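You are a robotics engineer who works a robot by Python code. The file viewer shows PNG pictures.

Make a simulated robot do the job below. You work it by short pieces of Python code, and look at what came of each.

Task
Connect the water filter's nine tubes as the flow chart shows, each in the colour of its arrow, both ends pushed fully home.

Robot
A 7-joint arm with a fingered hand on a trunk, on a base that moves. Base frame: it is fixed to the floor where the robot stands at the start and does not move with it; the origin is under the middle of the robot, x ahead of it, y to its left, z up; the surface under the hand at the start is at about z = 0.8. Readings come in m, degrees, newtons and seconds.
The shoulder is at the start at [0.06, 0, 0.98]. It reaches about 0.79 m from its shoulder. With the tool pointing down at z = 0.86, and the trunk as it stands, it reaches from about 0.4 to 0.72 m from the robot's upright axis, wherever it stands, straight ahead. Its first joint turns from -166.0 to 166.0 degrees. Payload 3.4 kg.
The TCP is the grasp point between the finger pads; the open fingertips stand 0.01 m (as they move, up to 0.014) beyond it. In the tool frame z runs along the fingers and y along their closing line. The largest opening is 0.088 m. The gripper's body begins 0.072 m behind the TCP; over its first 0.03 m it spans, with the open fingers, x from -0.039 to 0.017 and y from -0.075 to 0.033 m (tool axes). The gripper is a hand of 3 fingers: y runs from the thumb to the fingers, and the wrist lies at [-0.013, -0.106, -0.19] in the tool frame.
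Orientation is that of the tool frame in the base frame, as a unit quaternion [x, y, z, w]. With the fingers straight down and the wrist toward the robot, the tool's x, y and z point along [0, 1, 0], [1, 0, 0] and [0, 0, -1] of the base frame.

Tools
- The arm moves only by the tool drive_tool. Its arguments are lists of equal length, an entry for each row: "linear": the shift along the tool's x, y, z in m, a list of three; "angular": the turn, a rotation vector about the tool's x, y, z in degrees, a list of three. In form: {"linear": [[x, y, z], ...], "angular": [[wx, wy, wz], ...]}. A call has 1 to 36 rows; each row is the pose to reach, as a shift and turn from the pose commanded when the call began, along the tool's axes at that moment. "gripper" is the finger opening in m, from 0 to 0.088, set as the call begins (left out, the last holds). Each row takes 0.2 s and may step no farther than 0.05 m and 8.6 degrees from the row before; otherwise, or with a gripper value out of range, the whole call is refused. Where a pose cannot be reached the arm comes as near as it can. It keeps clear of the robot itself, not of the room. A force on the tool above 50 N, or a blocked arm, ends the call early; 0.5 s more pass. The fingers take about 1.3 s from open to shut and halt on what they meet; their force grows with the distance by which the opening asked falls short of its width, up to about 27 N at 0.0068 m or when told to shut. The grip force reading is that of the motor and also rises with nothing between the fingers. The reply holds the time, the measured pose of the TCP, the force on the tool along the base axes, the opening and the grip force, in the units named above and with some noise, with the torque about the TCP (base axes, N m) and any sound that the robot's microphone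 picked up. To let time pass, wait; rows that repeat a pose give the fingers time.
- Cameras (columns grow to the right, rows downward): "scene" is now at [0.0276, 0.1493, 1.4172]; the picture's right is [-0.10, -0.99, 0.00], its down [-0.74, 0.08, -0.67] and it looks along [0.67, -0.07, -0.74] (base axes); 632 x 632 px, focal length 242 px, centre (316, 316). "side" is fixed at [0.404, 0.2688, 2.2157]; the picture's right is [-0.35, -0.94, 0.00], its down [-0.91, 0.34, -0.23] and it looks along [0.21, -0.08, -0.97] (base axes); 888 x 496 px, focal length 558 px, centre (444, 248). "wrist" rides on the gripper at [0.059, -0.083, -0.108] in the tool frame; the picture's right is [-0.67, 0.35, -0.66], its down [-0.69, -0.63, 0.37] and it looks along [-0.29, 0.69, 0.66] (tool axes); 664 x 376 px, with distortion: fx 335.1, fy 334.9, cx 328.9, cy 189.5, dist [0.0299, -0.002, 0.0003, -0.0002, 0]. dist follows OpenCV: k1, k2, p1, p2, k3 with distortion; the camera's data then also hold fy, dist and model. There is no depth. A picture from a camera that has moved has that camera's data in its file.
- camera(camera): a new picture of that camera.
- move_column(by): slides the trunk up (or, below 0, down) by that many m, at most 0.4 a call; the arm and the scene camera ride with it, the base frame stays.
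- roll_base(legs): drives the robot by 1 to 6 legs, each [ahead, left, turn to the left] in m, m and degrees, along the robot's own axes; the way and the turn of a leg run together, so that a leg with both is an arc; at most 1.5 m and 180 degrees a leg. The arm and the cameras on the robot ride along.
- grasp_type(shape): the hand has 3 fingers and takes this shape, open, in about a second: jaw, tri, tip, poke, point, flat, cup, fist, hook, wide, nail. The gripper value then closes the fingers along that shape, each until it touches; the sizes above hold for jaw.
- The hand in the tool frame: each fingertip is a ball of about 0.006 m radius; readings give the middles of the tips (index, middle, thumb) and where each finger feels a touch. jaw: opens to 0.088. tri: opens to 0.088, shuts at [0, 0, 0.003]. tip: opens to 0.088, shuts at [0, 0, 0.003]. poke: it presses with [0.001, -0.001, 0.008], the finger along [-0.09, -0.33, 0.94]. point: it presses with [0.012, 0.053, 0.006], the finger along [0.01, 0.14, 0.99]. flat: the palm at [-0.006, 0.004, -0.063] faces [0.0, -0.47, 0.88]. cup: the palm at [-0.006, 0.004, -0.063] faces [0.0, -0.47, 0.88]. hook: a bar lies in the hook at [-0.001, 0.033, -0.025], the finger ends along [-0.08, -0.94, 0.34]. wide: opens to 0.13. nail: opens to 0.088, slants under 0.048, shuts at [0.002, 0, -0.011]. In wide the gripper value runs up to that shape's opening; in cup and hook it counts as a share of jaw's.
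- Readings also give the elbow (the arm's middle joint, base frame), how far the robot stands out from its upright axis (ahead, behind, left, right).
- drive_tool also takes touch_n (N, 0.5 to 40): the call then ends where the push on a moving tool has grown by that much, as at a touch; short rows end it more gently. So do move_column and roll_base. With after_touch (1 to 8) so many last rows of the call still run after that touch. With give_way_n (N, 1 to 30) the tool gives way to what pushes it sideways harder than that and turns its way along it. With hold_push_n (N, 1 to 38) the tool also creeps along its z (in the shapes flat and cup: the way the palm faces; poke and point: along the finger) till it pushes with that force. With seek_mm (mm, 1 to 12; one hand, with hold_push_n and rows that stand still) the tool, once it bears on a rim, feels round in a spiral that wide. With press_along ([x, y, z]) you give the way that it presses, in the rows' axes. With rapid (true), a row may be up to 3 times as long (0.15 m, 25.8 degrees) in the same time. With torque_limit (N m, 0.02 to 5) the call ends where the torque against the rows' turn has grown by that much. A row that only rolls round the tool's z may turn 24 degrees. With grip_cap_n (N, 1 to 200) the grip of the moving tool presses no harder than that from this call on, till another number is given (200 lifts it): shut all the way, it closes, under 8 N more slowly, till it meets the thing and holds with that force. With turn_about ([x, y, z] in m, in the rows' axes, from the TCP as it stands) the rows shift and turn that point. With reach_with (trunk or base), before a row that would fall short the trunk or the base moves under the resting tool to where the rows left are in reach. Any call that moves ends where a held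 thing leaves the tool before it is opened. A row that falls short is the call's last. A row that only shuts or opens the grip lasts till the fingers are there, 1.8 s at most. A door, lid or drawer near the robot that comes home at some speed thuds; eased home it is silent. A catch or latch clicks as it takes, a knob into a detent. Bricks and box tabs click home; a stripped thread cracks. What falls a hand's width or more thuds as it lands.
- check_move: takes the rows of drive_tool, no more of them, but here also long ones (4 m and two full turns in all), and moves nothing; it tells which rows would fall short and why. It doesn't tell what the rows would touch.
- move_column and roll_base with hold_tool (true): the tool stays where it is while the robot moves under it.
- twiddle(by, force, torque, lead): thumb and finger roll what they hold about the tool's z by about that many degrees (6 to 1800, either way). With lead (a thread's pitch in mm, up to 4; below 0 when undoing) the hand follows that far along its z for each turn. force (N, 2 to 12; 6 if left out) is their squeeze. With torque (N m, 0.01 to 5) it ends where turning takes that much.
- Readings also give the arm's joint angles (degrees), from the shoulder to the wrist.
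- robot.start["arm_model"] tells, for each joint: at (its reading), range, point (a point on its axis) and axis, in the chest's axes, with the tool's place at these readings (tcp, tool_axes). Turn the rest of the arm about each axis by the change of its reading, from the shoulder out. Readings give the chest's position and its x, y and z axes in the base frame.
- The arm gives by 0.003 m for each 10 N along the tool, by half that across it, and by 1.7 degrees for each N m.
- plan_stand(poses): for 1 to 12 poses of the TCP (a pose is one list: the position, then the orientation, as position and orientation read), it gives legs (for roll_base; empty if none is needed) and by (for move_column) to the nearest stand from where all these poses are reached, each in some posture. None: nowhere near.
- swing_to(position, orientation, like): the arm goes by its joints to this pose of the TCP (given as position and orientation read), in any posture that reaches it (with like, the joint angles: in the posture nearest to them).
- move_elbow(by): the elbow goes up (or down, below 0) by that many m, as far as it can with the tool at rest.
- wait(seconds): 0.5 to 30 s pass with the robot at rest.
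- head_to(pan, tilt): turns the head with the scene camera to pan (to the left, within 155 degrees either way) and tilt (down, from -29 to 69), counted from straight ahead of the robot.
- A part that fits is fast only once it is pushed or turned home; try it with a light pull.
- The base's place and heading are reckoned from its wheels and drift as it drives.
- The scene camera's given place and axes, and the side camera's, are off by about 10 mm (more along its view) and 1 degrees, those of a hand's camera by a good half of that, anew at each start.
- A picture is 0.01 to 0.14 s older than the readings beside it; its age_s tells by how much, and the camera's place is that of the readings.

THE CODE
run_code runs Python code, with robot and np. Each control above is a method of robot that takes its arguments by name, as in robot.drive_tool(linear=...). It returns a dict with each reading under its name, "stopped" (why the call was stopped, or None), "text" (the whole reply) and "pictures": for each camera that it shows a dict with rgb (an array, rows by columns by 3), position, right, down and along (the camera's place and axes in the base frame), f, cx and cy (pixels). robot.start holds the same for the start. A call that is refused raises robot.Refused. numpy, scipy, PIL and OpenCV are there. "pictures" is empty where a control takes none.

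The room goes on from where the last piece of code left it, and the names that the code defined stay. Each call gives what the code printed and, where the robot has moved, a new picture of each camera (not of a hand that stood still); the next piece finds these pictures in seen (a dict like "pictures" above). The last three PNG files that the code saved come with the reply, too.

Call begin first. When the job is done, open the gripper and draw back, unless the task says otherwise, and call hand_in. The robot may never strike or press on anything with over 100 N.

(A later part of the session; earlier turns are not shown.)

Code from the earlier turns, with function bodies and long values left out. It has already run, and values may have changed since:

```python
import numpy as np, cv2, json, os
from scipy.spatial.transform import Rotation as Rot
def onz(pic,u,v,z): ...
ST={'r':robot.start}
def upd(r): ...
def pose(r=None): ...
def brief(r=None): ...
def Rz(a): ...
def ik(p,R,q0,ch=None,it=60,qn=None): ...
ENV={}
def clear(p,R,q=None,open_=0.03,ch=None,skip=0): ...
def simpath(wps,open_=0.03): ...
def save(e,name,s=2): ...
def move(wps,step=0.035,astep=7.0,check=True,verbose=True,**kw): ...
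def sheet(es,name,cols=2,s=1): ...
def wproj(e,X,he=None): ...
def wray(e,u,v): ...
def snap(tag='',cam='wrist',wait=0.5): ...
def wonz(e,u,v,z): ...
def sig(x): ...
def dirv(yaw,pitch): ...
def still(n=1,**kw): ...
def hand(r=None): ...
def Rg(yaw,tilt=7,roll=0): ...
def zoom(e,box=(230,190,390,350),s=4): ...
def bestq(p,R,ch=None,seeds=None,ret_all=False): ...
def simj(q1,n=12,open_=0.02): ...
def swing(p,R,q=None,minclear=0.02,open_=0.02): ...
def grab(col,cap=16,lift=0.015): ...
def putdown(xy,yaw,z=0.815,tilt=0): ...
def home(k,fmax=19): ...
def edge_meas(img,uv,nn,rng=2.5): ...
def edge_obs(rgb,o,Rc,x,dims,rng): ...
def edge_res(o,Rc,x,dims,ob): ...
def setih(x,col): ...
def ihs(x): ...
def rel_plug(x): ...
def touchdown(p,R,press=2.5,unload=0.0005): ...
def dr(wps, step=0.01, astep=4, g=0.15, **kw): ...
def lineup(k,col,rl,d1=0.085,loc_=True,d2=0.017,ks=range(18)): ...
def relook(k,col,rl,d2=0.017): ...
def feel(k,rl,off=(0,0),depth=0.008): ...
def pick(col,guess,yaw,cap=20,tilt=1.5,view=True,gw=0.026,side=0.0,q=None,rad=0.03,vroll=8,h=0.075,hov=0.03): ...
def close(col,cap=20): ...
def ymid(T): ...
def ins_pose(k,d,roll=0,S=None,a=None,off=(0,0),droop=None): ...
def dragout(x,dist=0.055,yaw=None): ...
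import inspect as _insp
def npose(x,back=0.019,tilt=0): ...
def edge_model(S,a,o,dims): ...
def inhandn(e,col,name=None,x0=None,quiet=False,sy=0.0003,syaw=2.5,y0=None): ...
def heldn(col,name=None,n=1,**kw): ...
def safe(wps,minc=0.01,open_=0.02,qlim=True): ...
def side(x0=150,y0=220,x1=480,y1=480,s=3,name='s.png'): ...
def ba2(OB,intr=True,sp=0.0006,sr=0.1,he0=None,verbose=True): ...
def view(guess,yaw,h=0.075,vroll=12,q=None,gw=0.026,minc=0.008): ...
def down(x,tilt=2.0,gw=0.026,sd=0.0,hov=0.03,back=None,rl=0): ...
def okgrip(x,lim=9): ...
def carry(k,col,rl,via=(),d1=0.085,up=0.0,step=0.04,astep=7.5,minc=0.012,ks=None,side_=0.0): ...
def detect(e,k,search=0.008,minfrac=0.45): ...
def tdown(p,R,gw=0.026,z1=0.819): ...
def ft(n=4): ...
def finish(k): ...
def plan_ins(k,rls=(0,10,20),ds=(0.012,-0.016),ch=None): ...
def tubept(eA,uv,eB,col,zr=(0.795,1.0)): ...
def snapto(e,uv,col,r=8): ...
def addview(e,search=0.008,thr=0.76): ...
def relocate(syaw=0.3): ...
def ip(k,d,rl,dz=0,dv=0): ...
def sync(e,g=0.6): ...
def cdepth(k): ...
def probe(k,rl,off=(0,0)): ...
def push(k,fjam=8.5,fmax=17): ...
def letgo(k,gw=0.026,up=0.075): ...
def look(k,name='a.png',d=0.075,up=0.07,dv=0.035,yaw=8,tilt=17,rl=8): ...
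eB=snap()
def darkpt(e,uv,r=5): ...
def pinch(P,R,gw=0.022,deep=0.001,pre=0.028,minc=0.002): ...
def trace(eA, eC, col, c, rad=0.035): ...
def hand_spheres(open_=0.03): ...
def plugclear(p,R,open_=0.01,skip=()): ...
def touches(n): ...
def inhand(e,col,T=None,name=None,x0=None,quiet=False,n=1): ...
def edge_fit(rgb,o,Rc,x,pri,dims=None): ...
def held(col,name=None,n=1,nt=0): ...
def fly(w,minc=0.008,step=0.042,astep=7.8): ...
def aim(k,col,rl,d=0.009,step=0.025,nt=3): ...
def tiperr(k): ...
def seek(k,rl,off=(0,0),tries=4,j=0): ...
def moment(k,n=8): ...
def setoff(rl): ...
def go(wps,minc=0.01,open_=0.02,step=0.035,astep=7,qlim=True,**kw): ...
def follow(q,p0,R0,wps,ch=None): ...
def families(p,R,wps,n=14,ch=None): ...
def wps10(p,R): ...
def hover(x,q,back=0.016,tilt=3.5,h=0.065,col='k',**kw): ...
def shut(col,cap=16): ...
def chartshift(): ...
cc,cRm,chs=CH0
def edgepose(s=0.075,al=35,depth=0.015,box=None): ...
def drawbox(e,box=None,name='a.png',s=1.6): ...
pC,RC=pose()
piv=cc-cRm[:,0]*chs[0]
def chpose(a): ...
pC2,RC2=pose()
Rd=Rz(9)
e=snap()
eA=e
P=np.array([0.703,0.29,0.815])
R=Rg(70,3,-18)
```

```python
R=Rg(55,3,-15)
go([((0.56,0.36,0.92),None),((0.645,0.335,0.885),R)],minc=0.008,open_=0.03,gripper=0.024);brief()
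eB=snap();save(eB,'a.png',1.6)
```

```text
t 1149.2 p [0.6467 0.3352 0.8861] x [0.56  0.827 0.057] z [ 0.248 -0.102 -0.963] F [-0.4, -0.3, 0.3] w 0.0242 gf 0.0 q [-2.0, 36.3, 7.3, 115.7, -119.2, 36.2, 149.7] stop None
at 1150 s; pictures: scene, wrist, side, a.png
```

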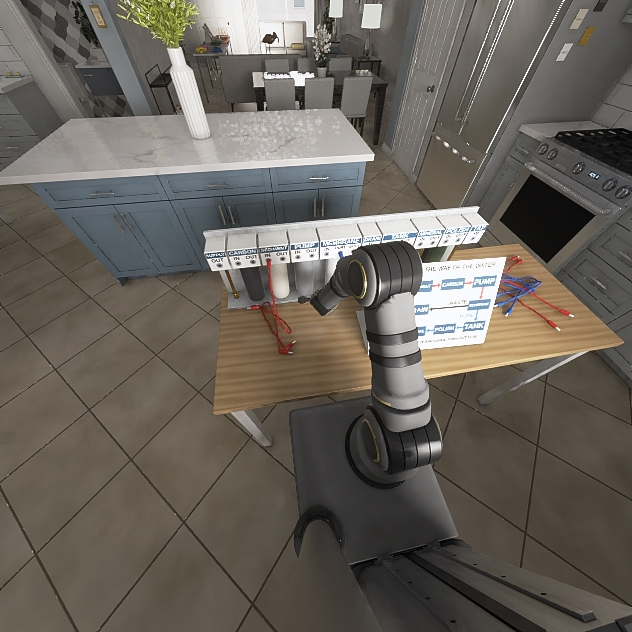

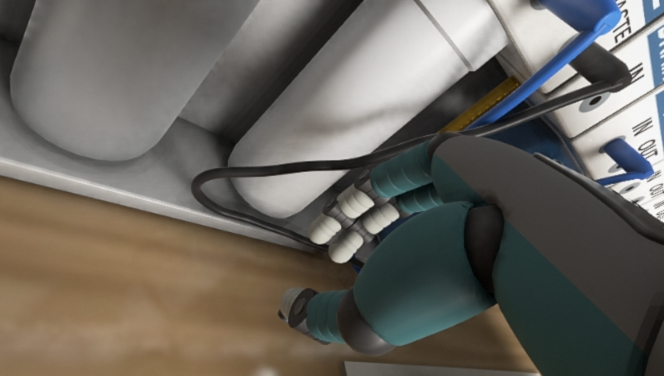

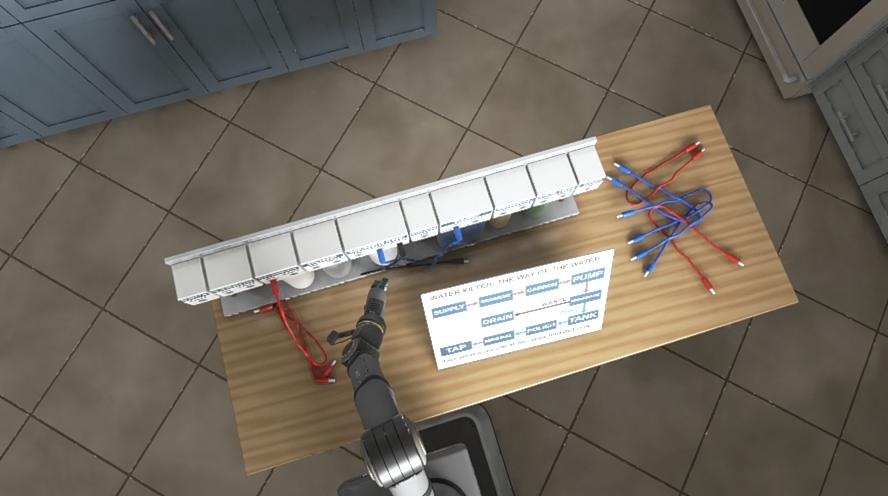

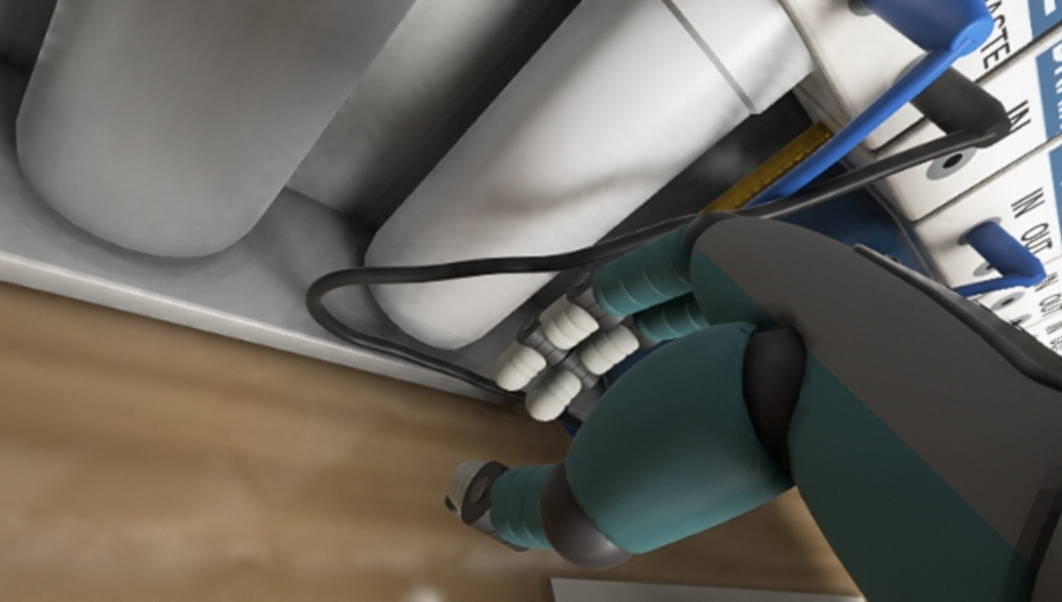

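```python
def polytri(e1,uv,e2,poly):
    o,d=wray(e1,*uv);poly=np.array(poly,float);best=None
    for a,b in zip(poly[:-1],poly[1:]):
        for t in np.linspace(0,1,30):
            o2,d2=wray(e2,*(a*(1-t)+b*t));A=np.c_[d,-d2];s=np.linalg.lstsq(A,o2-o,rcond=None)[0];er=np.linalg.norm(o+s[0]*d-o2-s[1]*d2)
            if s.min()>0 and (best is None or er<best[0]): best=(er,o+s[0]*d)
    return best[1].round(4),round(best[0]*1000,1)
lo=np.array([(655,232),(675,180),(695,130),(710,85),(725,40),(745,12),(775,0)])/1.6;up=np.array([(775,0),(805,8),(815,50),(828,110),(835,160),(855,205),(895,262)])/1.6
for uv in [(315,298),(340,333),(400,355),(450,372),(490,388)]: print(uv,polytri(eB,np.array(uv)/1.6,eA,lo))
for uv in [(340,276),(400,274),(500,264),(580,260)]: print(uv,polytri(eB,np.array(uv)/1.6,eA,up))
print('cartridge foot',wonz(eB,445/1.6,348/1.6,0.812) if 1 else 0, 'plate edge',wonz(eB,300/1.6,333/1.6,0.812))
```

```text
(315, 298) (array([0.7252, 0.3561, 0.8294]), np.float64(1.5))
(340, 333) (array([0.7237, 0.338 , 0.8152]), np.float64(0.2))
(400, 355) (array([0.7195, 0.31  , 0.8154]), np.float64(0.1))
(450, 372) (array([0.7137, 0.286 , 0.8189]), np.float64(0.0))
(490, 388) (array([0.7084, 0.2637, 0.8204]), np.float64(0.0))
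(340, 276) (array([0.7222, 0.3564, 0.8471]), np.float64(0.3))
(400, 274) (array([0.7151, 0.3439, 0.8638]), np.float64(0.3))
(500, 264) (array([0.7115, 0.3183, 0.8875]), np.float64(0.1))
(580, 260) (array([0.7007, 0.3047, 0.9104]), np.float64(0.1))
cartridge foot [0.7331 0.279  0.812 ] plate edge [0.7216 0.353  0.812 ]
at 1150 s; pictures: none, as the robot has not moved
```

```python
P=np.array([0.7175,0.349,0.858]);t=np.array([-0.28,-0.60,0.75]);t/=np.linalg.norm(t)
z=np.array([0.93,0.0,-0.30]);z/=np.linalg.norm(z);y=np.cross(z,t);y/=np.linalg.norm(y);y*=-np.sign(y[2]);R=np.c_[np.cross(y,z),y,z];print(R)
pin=P+z*0.022
C,rad=hand_spheres(0.022);print((pin+C@R.T)[[0,1,4,5,8,9,17]].round(3))
qs=families(P-z*0.06,R,[(pin,R),((0.60,0.41,0.86),R),((0.52,0.43,0.85),R)])
print(simpath([(P-z*0.06,R)],0.024))
```

```text
[[ 0.2219 -0.2121  0.9517]
 [-0.6909 -0.7229  0.    ]
 [ 0.688  -0.6575 -0.307 ]]
[[0.739 0.333 0.843]
 [0.717 0.327 0.843]
 [0.736 0.343 0.833]
 [0.713 0.338 0.832]
 [0.745 0.361 0.862]
 [0.727 0.367 0.873]
 [0.663 0.368 0.981]]
({'table': 0.0525, 'unit': 0.0451, 'chart': 0.0509}, 0.1143, array([  58.,  116.,   92.,  112., -162.,   91.,  170.]), 2.0)
at 1150 s; pictures: none, as the robot has not moved
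```

```python
def tubeR(t,az,el,sgn=1):
    z=dirv(az,0)*np.cos(np.radians(el))+np.array([0,0,-np.sin(np.radians(el))]);y=np.cross(z,t);y/=np.linalg.norm(y);y*=sgn;return np.c_[np.cross(y,z),y,z]
for az in(-40,-20,0,20):
  for el in(15,30,45):
    for sgn in(1,-1):
        R=tubeR(t,az,el,sgn);pin=P+R[:,2]*0.022;o=bestq(pin,R,ret_all=True)
        print(az,el,sgn,'y',R[:,1].round(2),'x.t %.2f'%(R[:,0]@t),None if not o else (round(o[0][0],1),o[0][1].round(0)))
```

```text
-40 15 1 y [-0.62 -0.48 -0.62] x.t 1.00 (2.1, array([ -21.,   80.,   -5.,   48.,  -55.,   68., -124.]))
-40 15 -1 y [0.62 0.48 0.62] x.t -1.00 (5.6, array([ -26.,   79.,  -20.,   90., -147.,   79.,  142.]))
-40 30 1 y [-0.74 -0.37 -0.57] x.t 0.97 (2.3, array([ -16.,   79.,    0.,   42.,  -45.,   71., -141.]))
-40 30 -1 y [0.74 0.37 0.57] x.t -0.97 (6.8, array([ -22.,   69.,  -16.,   97., -154.,   66.,  146.]))
-40 45 1 y [-0.84 -0.23 -0.5 ] x.t 0.91 None
-40 45 -1 y [0.84 0.23 0.5 ] x.t -0.91 (7.8, array([ -16.,   60.,  -10.,   99., -157.,   52.,  149.]))
-20 15 1 y [-0.42 -0.63 -0.66] x.t 0.97 (2.0, array([ -23.,   66.,  -10.,   76.,  -71.,   44., -114.]))
-20 15 -1 y [0.42 0.63 0.66] x.t -0.97 (11.6, array([ -28.,   86.,  -33.,   90., -161.,   86.,  164.]))
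-20 30 1 y [-0.58 -0.52 -0.63] x.t 0.91 (2.2, array([ -14.,   64.,    1.,   70.,  -55.,   48., -140.]))
-20 30 -1 y [0.58 0.52 0.63] x.t -0.91 (38.9, array([-31.,  79., -36.,  97.,  13., -73.,  -4.]))
-20 45 1 y [-0.74 -0.37 -0.57] x.t 0.82 (4.2, array([  -6.,   69.,    9.,   54.,  -39.,   61., -161.]))
-20 45 -1 y [0.74 0.37 0.57] x.t -0.82 (28.9, array([ -4.,  61.,  -6., 100.,  -5., -59., -19.]))
0 15 1 y [-0.18 -0.74 -0.65] x.t 0.89 (2.9, array([ -30.,   61.,  -22.,   92., -102.,   23.,  -90.]))
0 15 -1 y [0.18 0.74 0.65] x.t -0.89 (38.7, array([ 33.,  84.,  25.,  81., -63., -72., -44.]))
0 30 1 y [-0.38 -0.65 -0.66] x.t 0.79 (2.6, array([ -13.,   56.,   -3.,   84.,  -63.,   28., -144.]))
0 30 -1 y [0.38 0.65 0.66] x.t -0.79 (27.9, array([ 40.,  79.,  33.,  89., -61., -55., -39.]))
0 45 1 y [-0.62 -0.48 -0.62] x.t 0.69 (3.1, array([-37.,  74., -52.,  68.,  42.,  48., 146.]))
0 45 -1 y [0.62 0.48 0.62] x.t -0.69 (12.4, array([ -16.,   69.,  -28.,   95.,  160.,   70., -169.]))
20 15 1 y [ 0.12 -0.8  -0.59] x.t 0.76 (8.5, array([-56.,  87., -62., 100., 162.,  27.,  27.]))
20 15 -1 y [-0.12  0.8   0.59] x.t -0.76 (34.6, array([  43.,   96.,   43.,   61., -115.,  -63.,  -19.]))
20 30 1 y [-0.12 -0.75 -0.65] x.t 0.63 (4.9, array([-28.,  57., -29.,  92.,  63.,   3.,  85.]))
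20 30 -1 y [0.12 0.75 0.65] x.t -0.63 (9.0, array([  61.,  115.,   78.,   72.,    7.,   34., -158.]))
20 45 1 y [-0.48 -0.59 -0.65] x.t 0.51 (1.9, array([-16.,  59., -18.,  73.,   8.,  36., 142.]))
20 45 -1 y [0.48 0.59 0.65] x.t -0.51 (7.6, array([   6.,   69.,  -12.,   84.,  129.,   70., -168.]))
at 1150 s; pictures: none, as the robot has not moved
```

```python
R=tubeR(t,-22,18);z=R[:,2];pin=P+z*0.022
Re=Rg(-35,0,-20);print(Re.round(2));Rm=R@Rot.from_rotvec(0.5*Rot.from_matrix(R.T@Re).as_rotvec()).as_matrix()
W=[(pin,R),(P-z*0.03,R),((0.62,0.42,0.86),Rm),((0.53,0.42,0.84),Re)]
q0=ik(P-z*0.06,R,[-22,66,-9,73,-66,46,-118])[0];qs,em=follow(q0,P-z*0.06,R,W);print(q0.round(0),qs[::3].round(0),em)
m,ps,Rs=simj(q0,20,0.024);print(m,ps[::3].round(3))
```

```text
[[ 0.82 -0.54 -0.2 ]
 [-0.57 -0.77 -0.28]
 [ 0.    0.34 -0.94]]
[ -31.   52.  -10.   96.  -69.   45. -108.] [[ -31.   52.  -10.   96.  -69.   45. -108.]
 [ -24.   62.   -9.   80.  -66.   45. -117.]
 [ -26.   60.   -9.   84.  -67.   45. -115.]
 [ -25.   55.   -4.   88.  -61.   50. -126.]
 [ -21.   54.    3.   85.  -53.   59. -145.]
 [ -20.   56.    8.   80.  -46.   70. -160.]
 [ -14.   60.   18.   75.  -47.   82. -170.]
 [   8.   81.   60.   72.  -79.  111. -170.]
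 [   9.   80.   57.   78.  -71.  113. -170.]] 0.03944891690841377
{'table': 0.0514, 'unit': 0.0398, 'chart': 0.0825} [[0.648 0.336 0.885]
 [0.636 0.324 0.874]
 [0.629 0.312 0.875]
 [0.63  0.308 0.883]
 [0.64  0.314 0.891]
 [0.653 0.333 0.892]
 [0.663 0.36  0.882]]
at 1150 s; pictures: none, as the robot has not moved
```

```python
for a1,a2 in((-10,-25),(-20,-40),(0,-10)):
    W=[(pin,R),(P-z*0.03,R),((0.62,0.42,0.86),Rz(a1)@R),((0.53,0.42,0.85),Rz(a2)@R)]
    qs,em=follow(q0,P-z*0.06,R,W);print(qs[-5::2].round(0),em,clear(np.array(W[-1][0]),W[-1][1],qs[-1],0.01))
pp=P-z*0.15+[0,0,0.03];qp=ik(pp,R,q0)[0];print(pp,qp.round(0))
```

```text
[[ -36.   56.   -4.   91.  -58.   58. -104.]
 [ -38.   55.   -3.   95.  -53.   62.  -97.]
 [ -39.   54.   -1.   99.  -48.   65.  -91.]] 1.64144129026064e-05 {'table': 0.0309, 'unit': 0.1782, 'chart': 0.1561}
[[ -34.   61.   -2.   82.  -48.   69. -102.]
 [ -35.   61.   -1.   84.  -43.   72.  -97.]
 [ -35.   60.   -0.   86.  -38.   75.  -91.]] 1.64144129026064e-05 {'table': 0.0309, 'unit': 0.1446, 'chart': 0.1576}
[[ -38.   53.   -7.  101.  -67.   50. -101.]
 [ -41.   51.   -6.  106.  -64.   52.  -94.]
 [ -43.   49.   -4.  111.  -60.   55.  -88.]] 1.64144129026064e-05 {'table': 0.0309, 'unit': 0.1791, 'chart': 0.1543}
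[0.5852 0.4024 0.9344] [ -39.   34.   -8.  116.  -67.   51. -104.]
at 1150 s; pictures: none, as the robot has not moved
```

```python
go(((0.585,0.39,0.93),None))
m,ps,Rs=simj(qp,20,0.024);print(m)
swing(pp,R,qp,minclear=0.02,open_=0.024)
go((P-z*0.04,R),minc=0.002);eC=snap();
im=eC['pic']['rgb'].copy()
for X in (P,pin): 
    u,v=wproj(eC,X);cv2.drawMarker(im,(int(u),int(v)),(0,255,0),0,8,1)
save({'rgb':im},'a.png',1.6);brief()
```

```text
{'table': 0.1063, 'unit': 0.108, 'chart': 0.0939}
t 1155.3 p [0.5857 0.4022 0.9338] x [-0.047 -0.719  0.694] z [ 0.882 -0.356 -0.309] F [0.3, -0.7, -0.8] w 0.0242 gf 0.1 q [-37.4, 34.3, -5.9, 115.3, -67.3, 52.2, -103.9] stop None
t 1157.2 p [0.6845 0.3641 0.8689] x [-0.044 -0.719  0.694] z [ 0.882 -0.354 -0.311] F [0.9, 0.4, 1.0] w 0.0242 gf 0.0 q [-27.7, 55.7, -8.1, 90.4, -68.6, 46.0, -111.3] stop None
at 1157 s; pictures: scene, wrist, side, a.png
```

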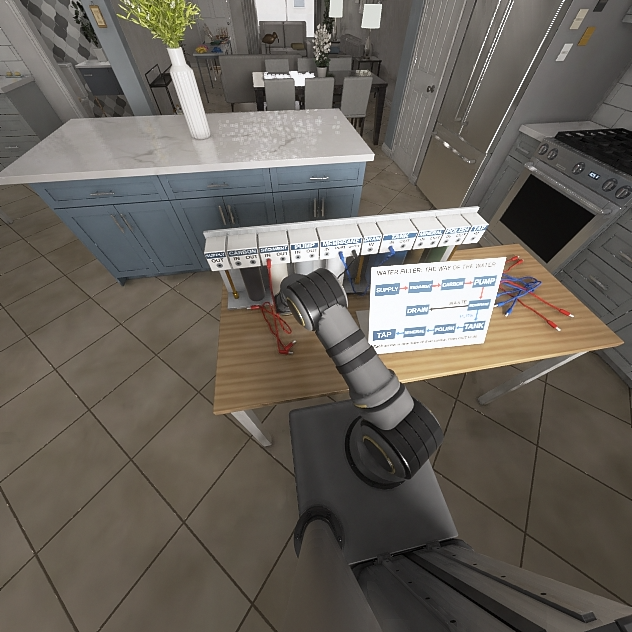

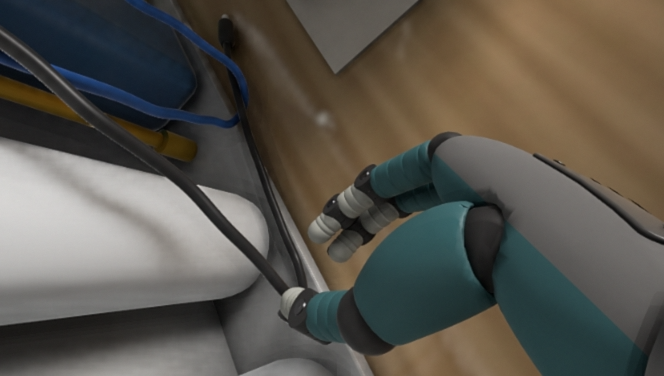

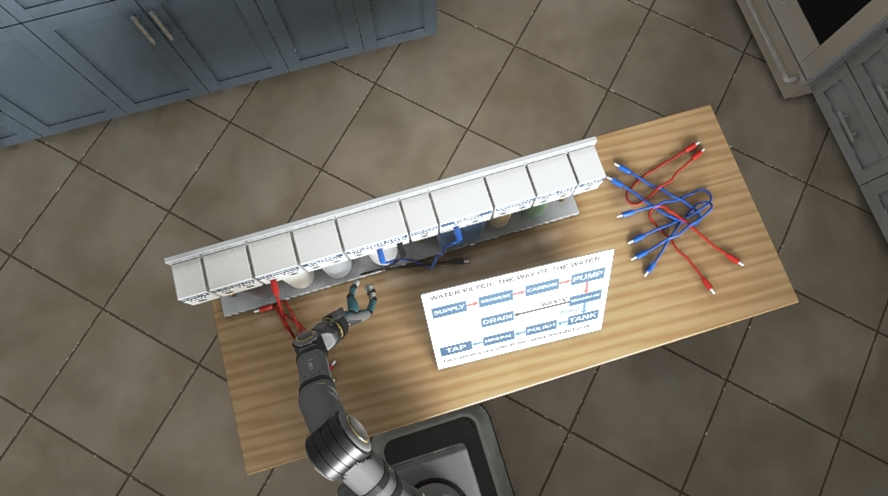

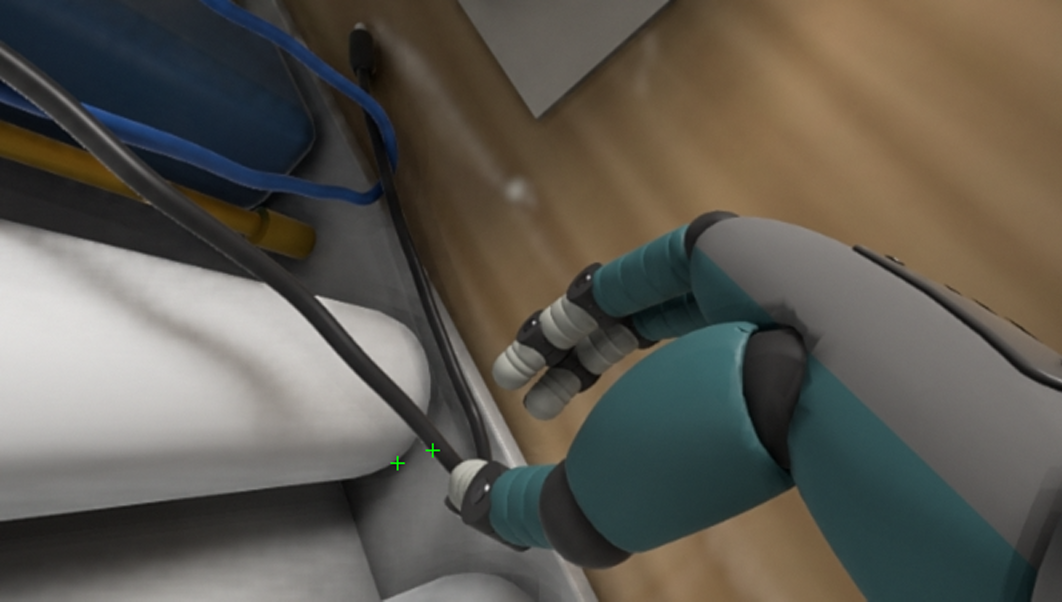

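```python
r=move((P+z*0.021,R),step=0.004,touch_n=3);e1=snap()
still(3,gripper=0.0,grip_cap_n=6);e2=snap();hand();sheet([zoom(e1,(220,130,440,370),3),zoom(e2,(220,130,440,370),3)],'a.png',2)
```

```text
t 1160.9 p [0.7332 0.3403 0.8536] x [-0.053 -0.722  0.69 ] z [ 0.884 -0.355 -0.305] F [-0.4, -1.0, 0.2] w 0.0242 gf 0.2 q [-21.6, 65.0, -7.2, 74.8, -66.5, 45.5, -119.3] stop None
w 0.0001 gf 5.8 tips [[0.0051, 0.0026, 0.0033], [-0.0099, 0.0021, 0.0032], [-0.0016, -0.0035, 0.0015]] touch None stop None snd []
at 1164 s; pictures: scene, wrist, side, a.png
```

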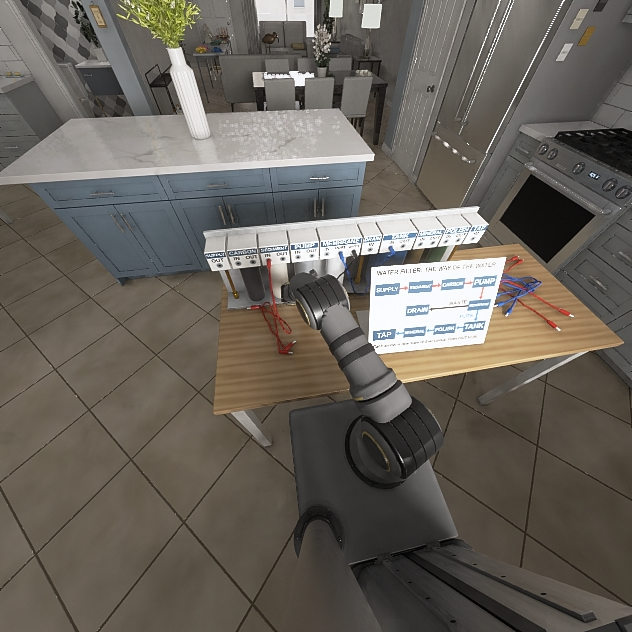

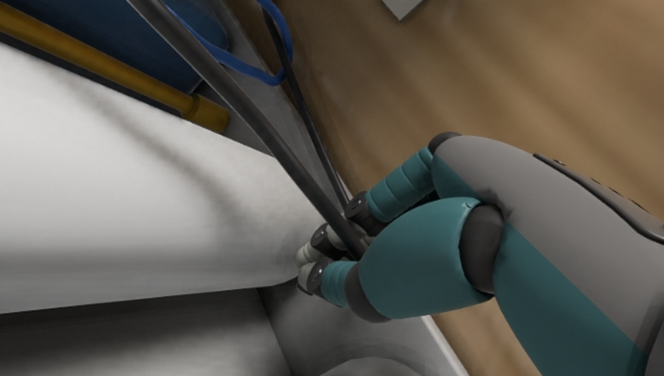

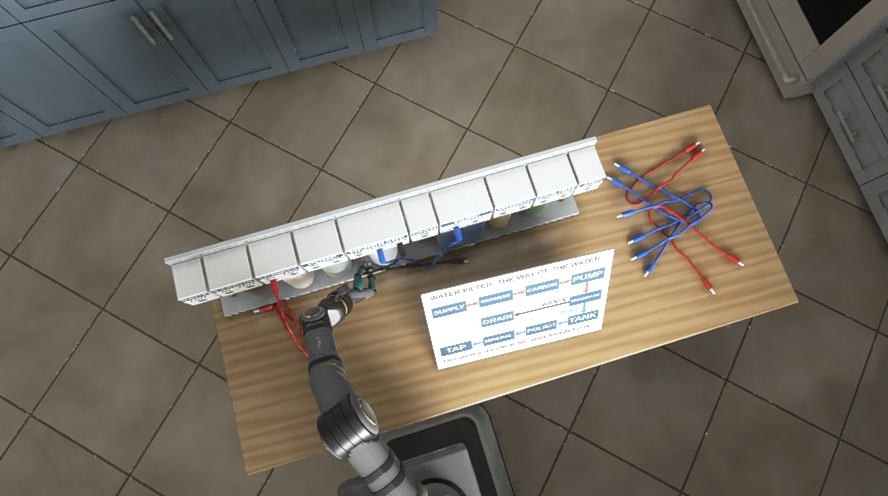

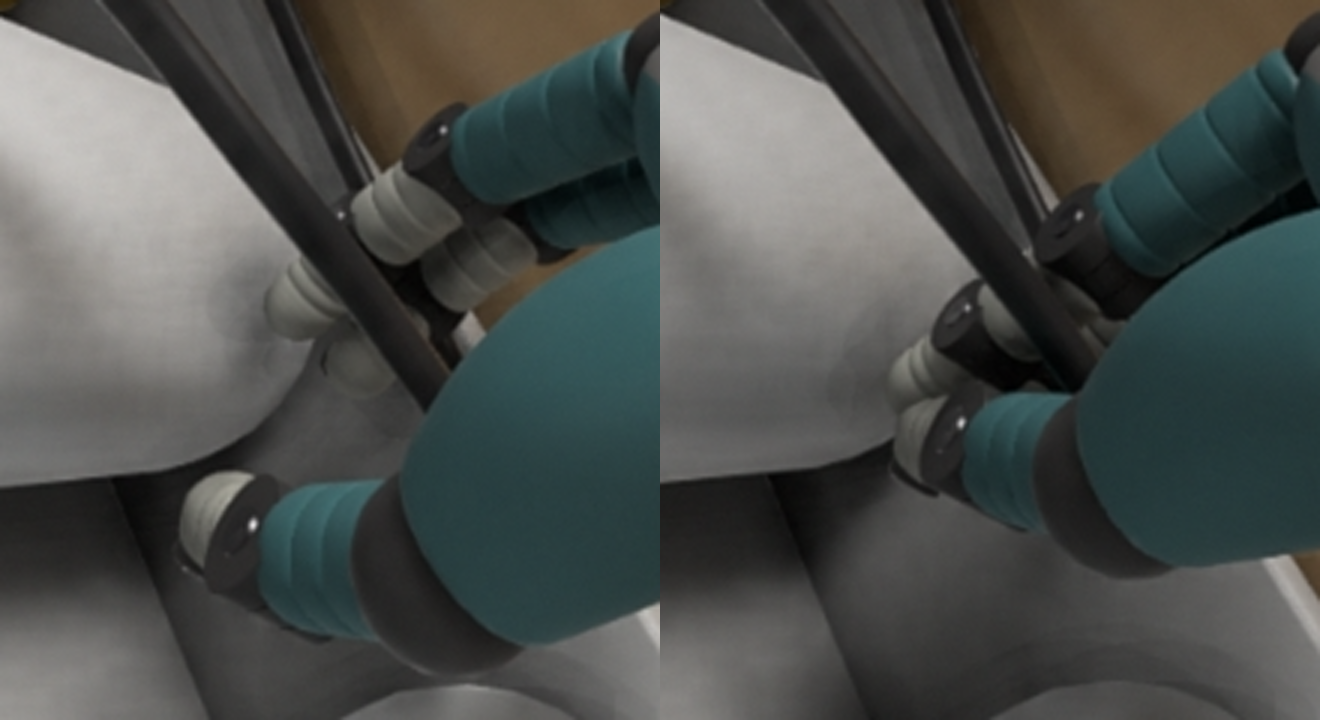

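```python
r=move([((0.695,0.362,0.858),R),((0.66,0.41,0.85),R)],step=0.005,touch_n=4);hand();e1=snap();print(ST['r']['mean force']);save(e1,'a.png',1.6)
```

```text
t 1167.3 p [0.6802 0.381  0.8544] x [-0.053 -0.722  0.69 ] z [ 0.884 -0.355 -0.305] F [0.4, -1.7, 2.1] w 0.0001 gf 6.5 q [-29.3, 58.7, -7.6, 88.2, -68.1, 46.9, -109.3] stop stopped in row 16: the force on the tool changed by as much as was asked; the commanded pose now lies on the row's line, as far along as the tool got
w 0.0001 gf 6.5 tips [[0.0061, -0.0001, 0.0031], [-0.0083, 0.001, 0.0031], [-0.0012, -0.0049, 0.0017]] touch None stop stopped in row 16: the force on the tool changed by as much as was asked; the commanded pose now lies on the row's line, as far along as the tool got snd []
[0.32, -1.35, 1.44]
at 1169 s; pictures: scene, wrist, side, a.png
```

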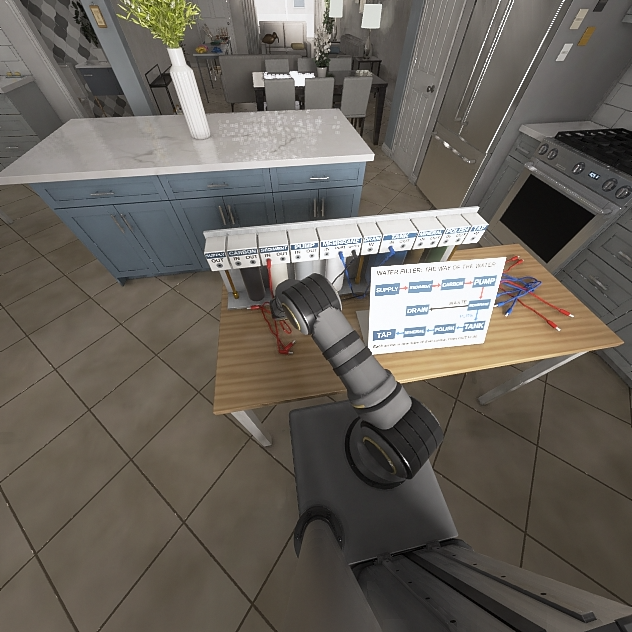

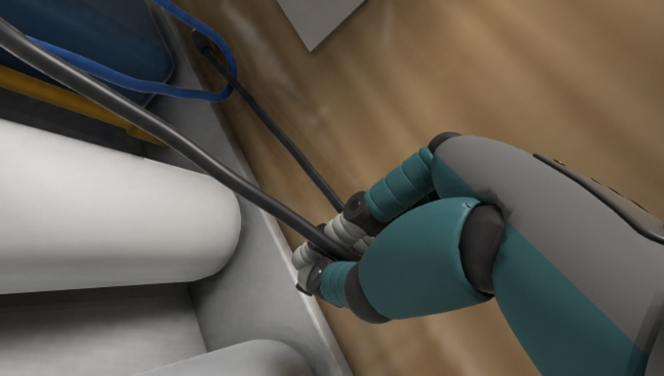

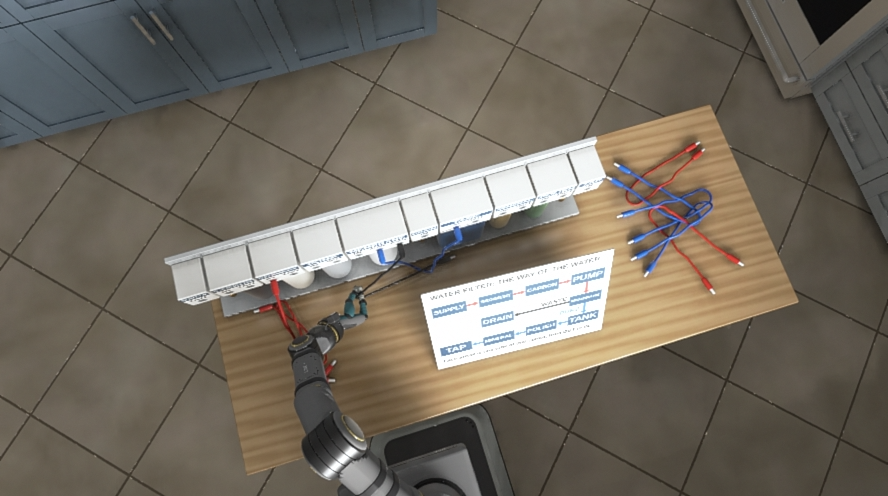

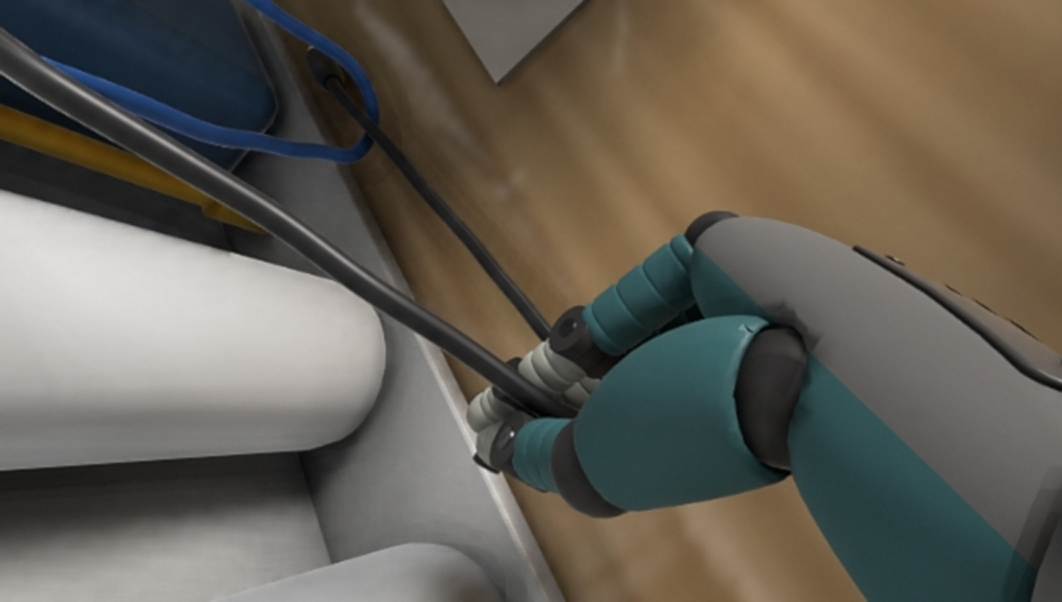

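```python
r=move([((0.66,0.385,0.865),R),((0.62,0.405,0.90),R),((0.59,0.42,0.945),R)],step=0.006,touch_n=4);hand();e1=snap();print(ST['r']['mean force']);save(e1,'a.png',1.6)
```

```text
t 1177.5 p [0.5943 0.4184 0.9461] x [-0.045 -0.722  0.69 ] z [ 0.881 -0.354 -0.314] F [1.1, -2.7, 0.3] w 0.0001 gf 5.7 q [-37.3, 34.3, -4.3, 111.7, -64.5, 54.7, -107.5] stop None
w 0.0001 gf 5.7 tips [[0.0061, -0.0001, 0.0031], [-0.0083, 0.001, 0.0031], [-0.0012, -0.0049, 0.0017]] touch None stop None snd []
[1.37, -2.73, 0.72]
at 1178 s; pictures: scene, wrist, side, a.png
```

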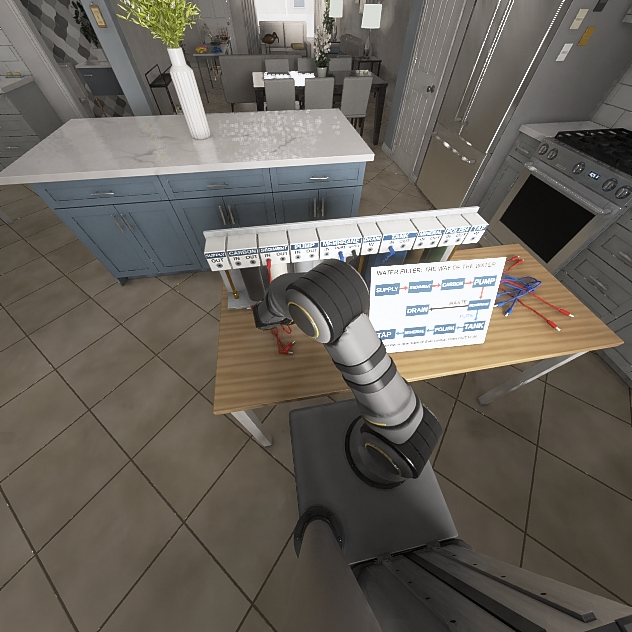

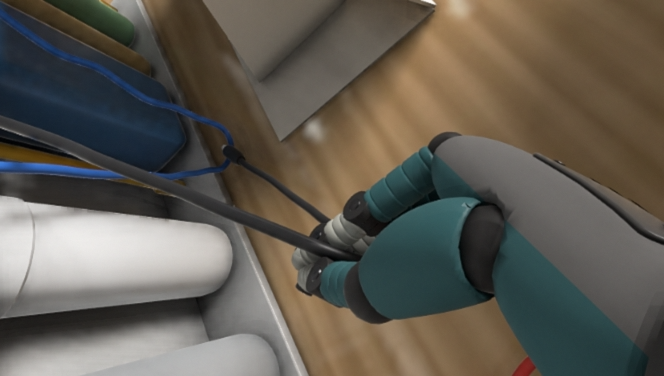

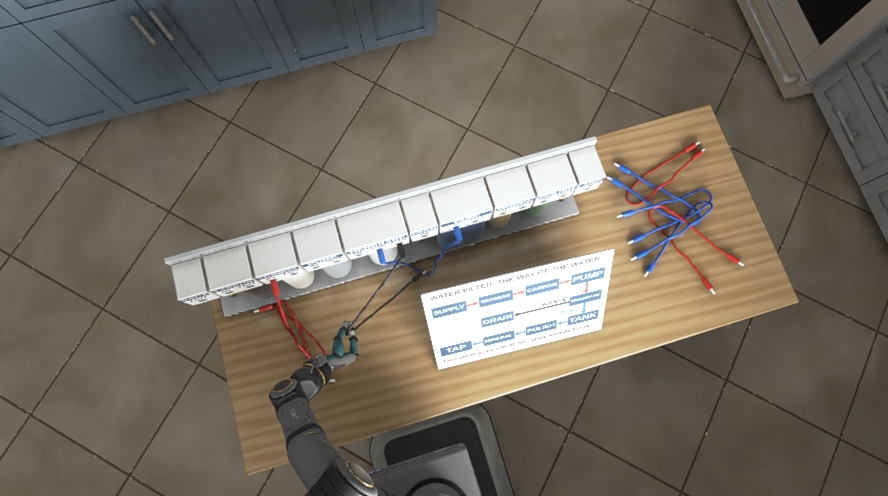

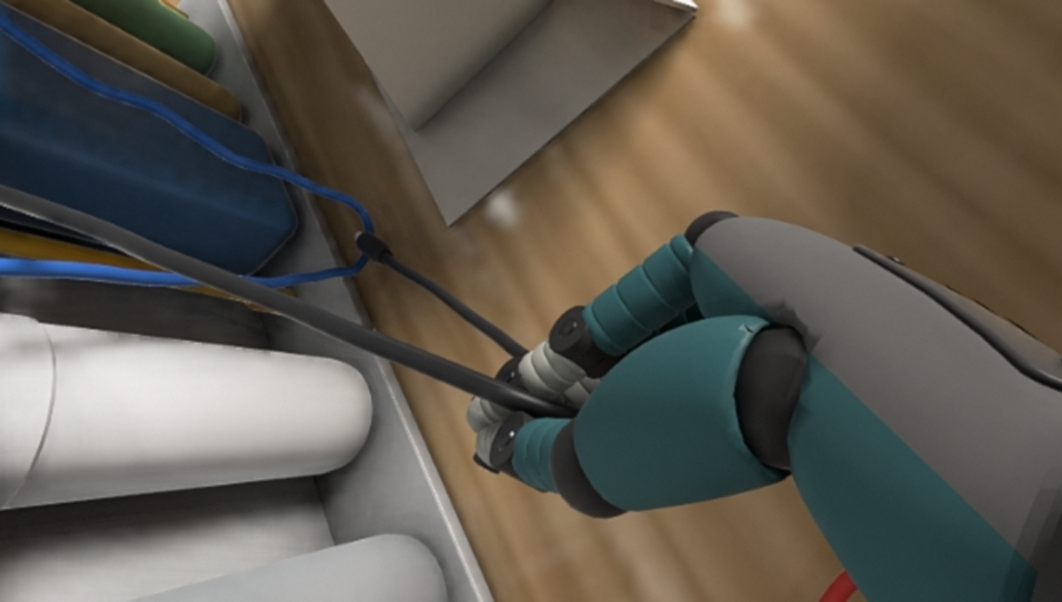

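```python
r=move([((0.585,0.41,0.98),R),((0.565,0.40,1.04),Rz(-10)@R)],step=0.008,touch_n=4);e1=snap(wait=1.0);print(ST['r']['mean force']);save(e1,'a.png',1.6);side(280,200,500,400,4)
```

```text
t 1182.8 p [0.5615 0.402  1.0394] x [-0.173 -0.695  0.698] z [ 0.806 -0.507 -0.305] F [0.3, 0.4, 0.0] w 0.0001 gf 6.0 q [-36.8, 19.7, -3.0, 112.5, -53.8, 69.2, -116.3] stop None
[0.1, -0.29, -0.05]
at 1186 s; pictures: scene, wrist, side, a.png, s.png
```

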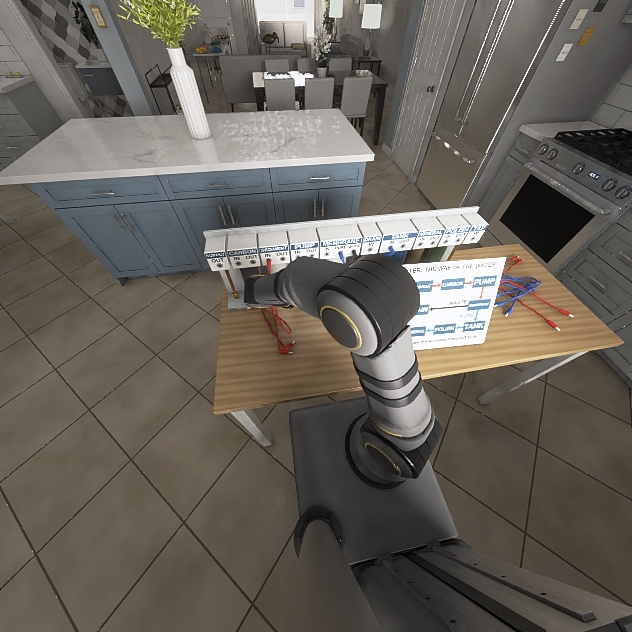

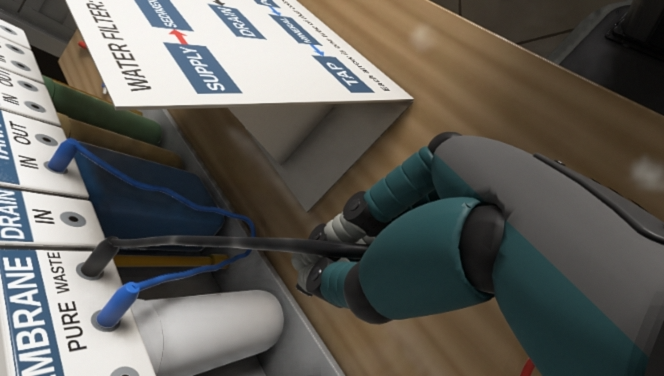

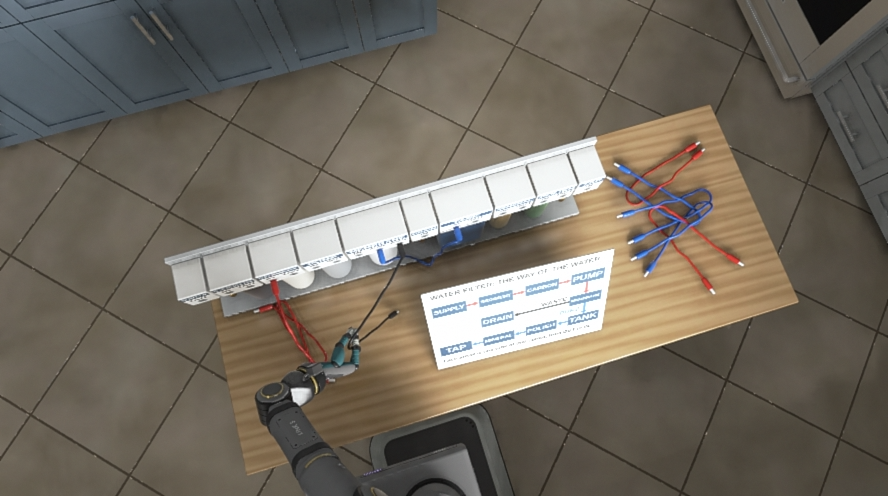

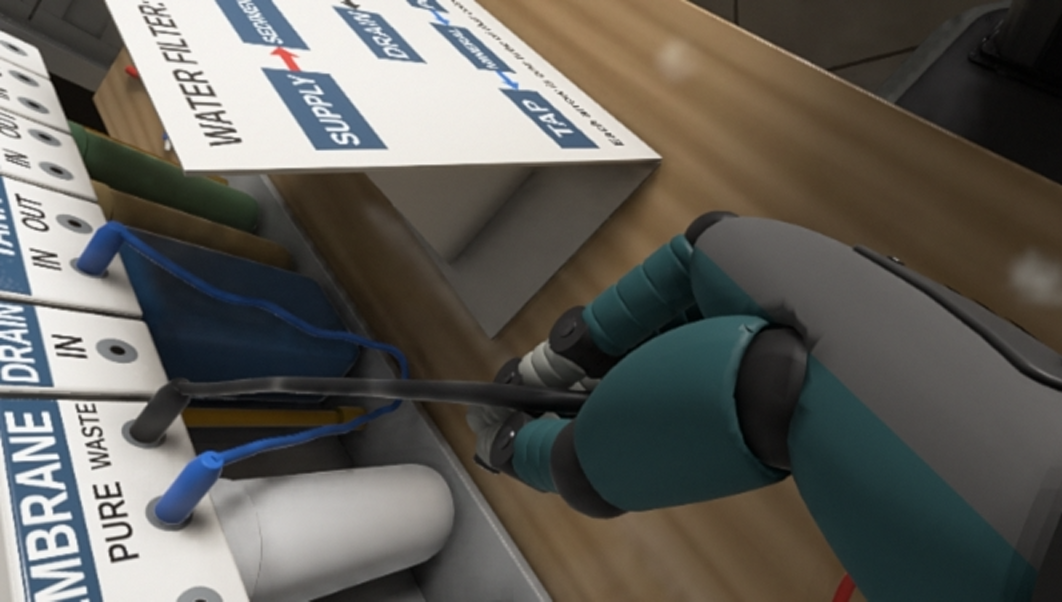

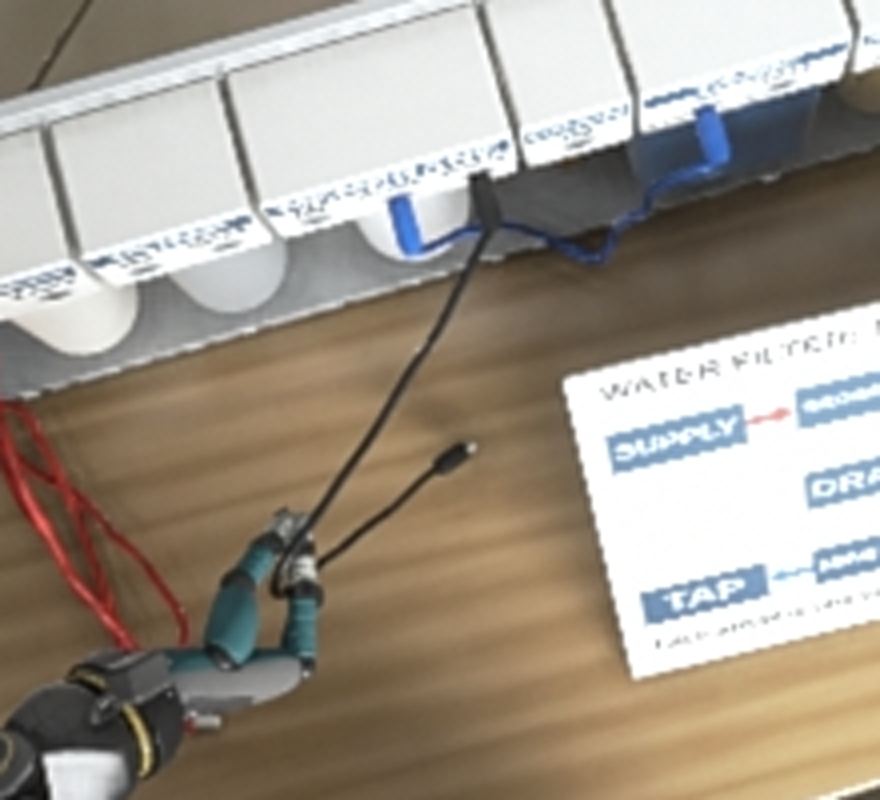

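```python
def spos(u,v,z=0.807):
    pic=robot.camera(camera='side')['pictures']['side'];return onz(pic,u,v,z)
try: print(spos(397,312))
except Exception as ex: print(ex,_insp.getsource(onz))
R1=Rz(-45)@R
w=[((0.575,0.39,1.10),Rz(-25)@R),((0.575,0.365,1.135),R1)];print(simpath(w,0.01))
r=move(w,step=0.008,touch_n=4);e1=snap(wait=1.0);print(ST['r']['mean force']);save(e1,'a.png',1.6);side(280,200,500,400,4)
```

```text
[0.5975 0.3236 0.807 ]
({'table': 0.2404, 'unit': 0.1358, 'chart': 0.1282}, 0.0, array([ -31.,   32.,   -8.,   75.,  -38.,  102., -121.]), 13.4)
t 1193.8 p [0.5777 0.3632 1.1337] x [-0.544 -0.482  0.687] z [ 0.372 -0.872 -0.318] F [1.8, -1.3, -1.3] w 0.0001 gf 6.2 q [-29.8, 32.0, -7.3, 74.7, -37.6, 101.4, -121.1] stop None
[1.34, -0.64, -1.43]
at 1197 s; pictures: scene, wrist, side, a.png, s.png
```

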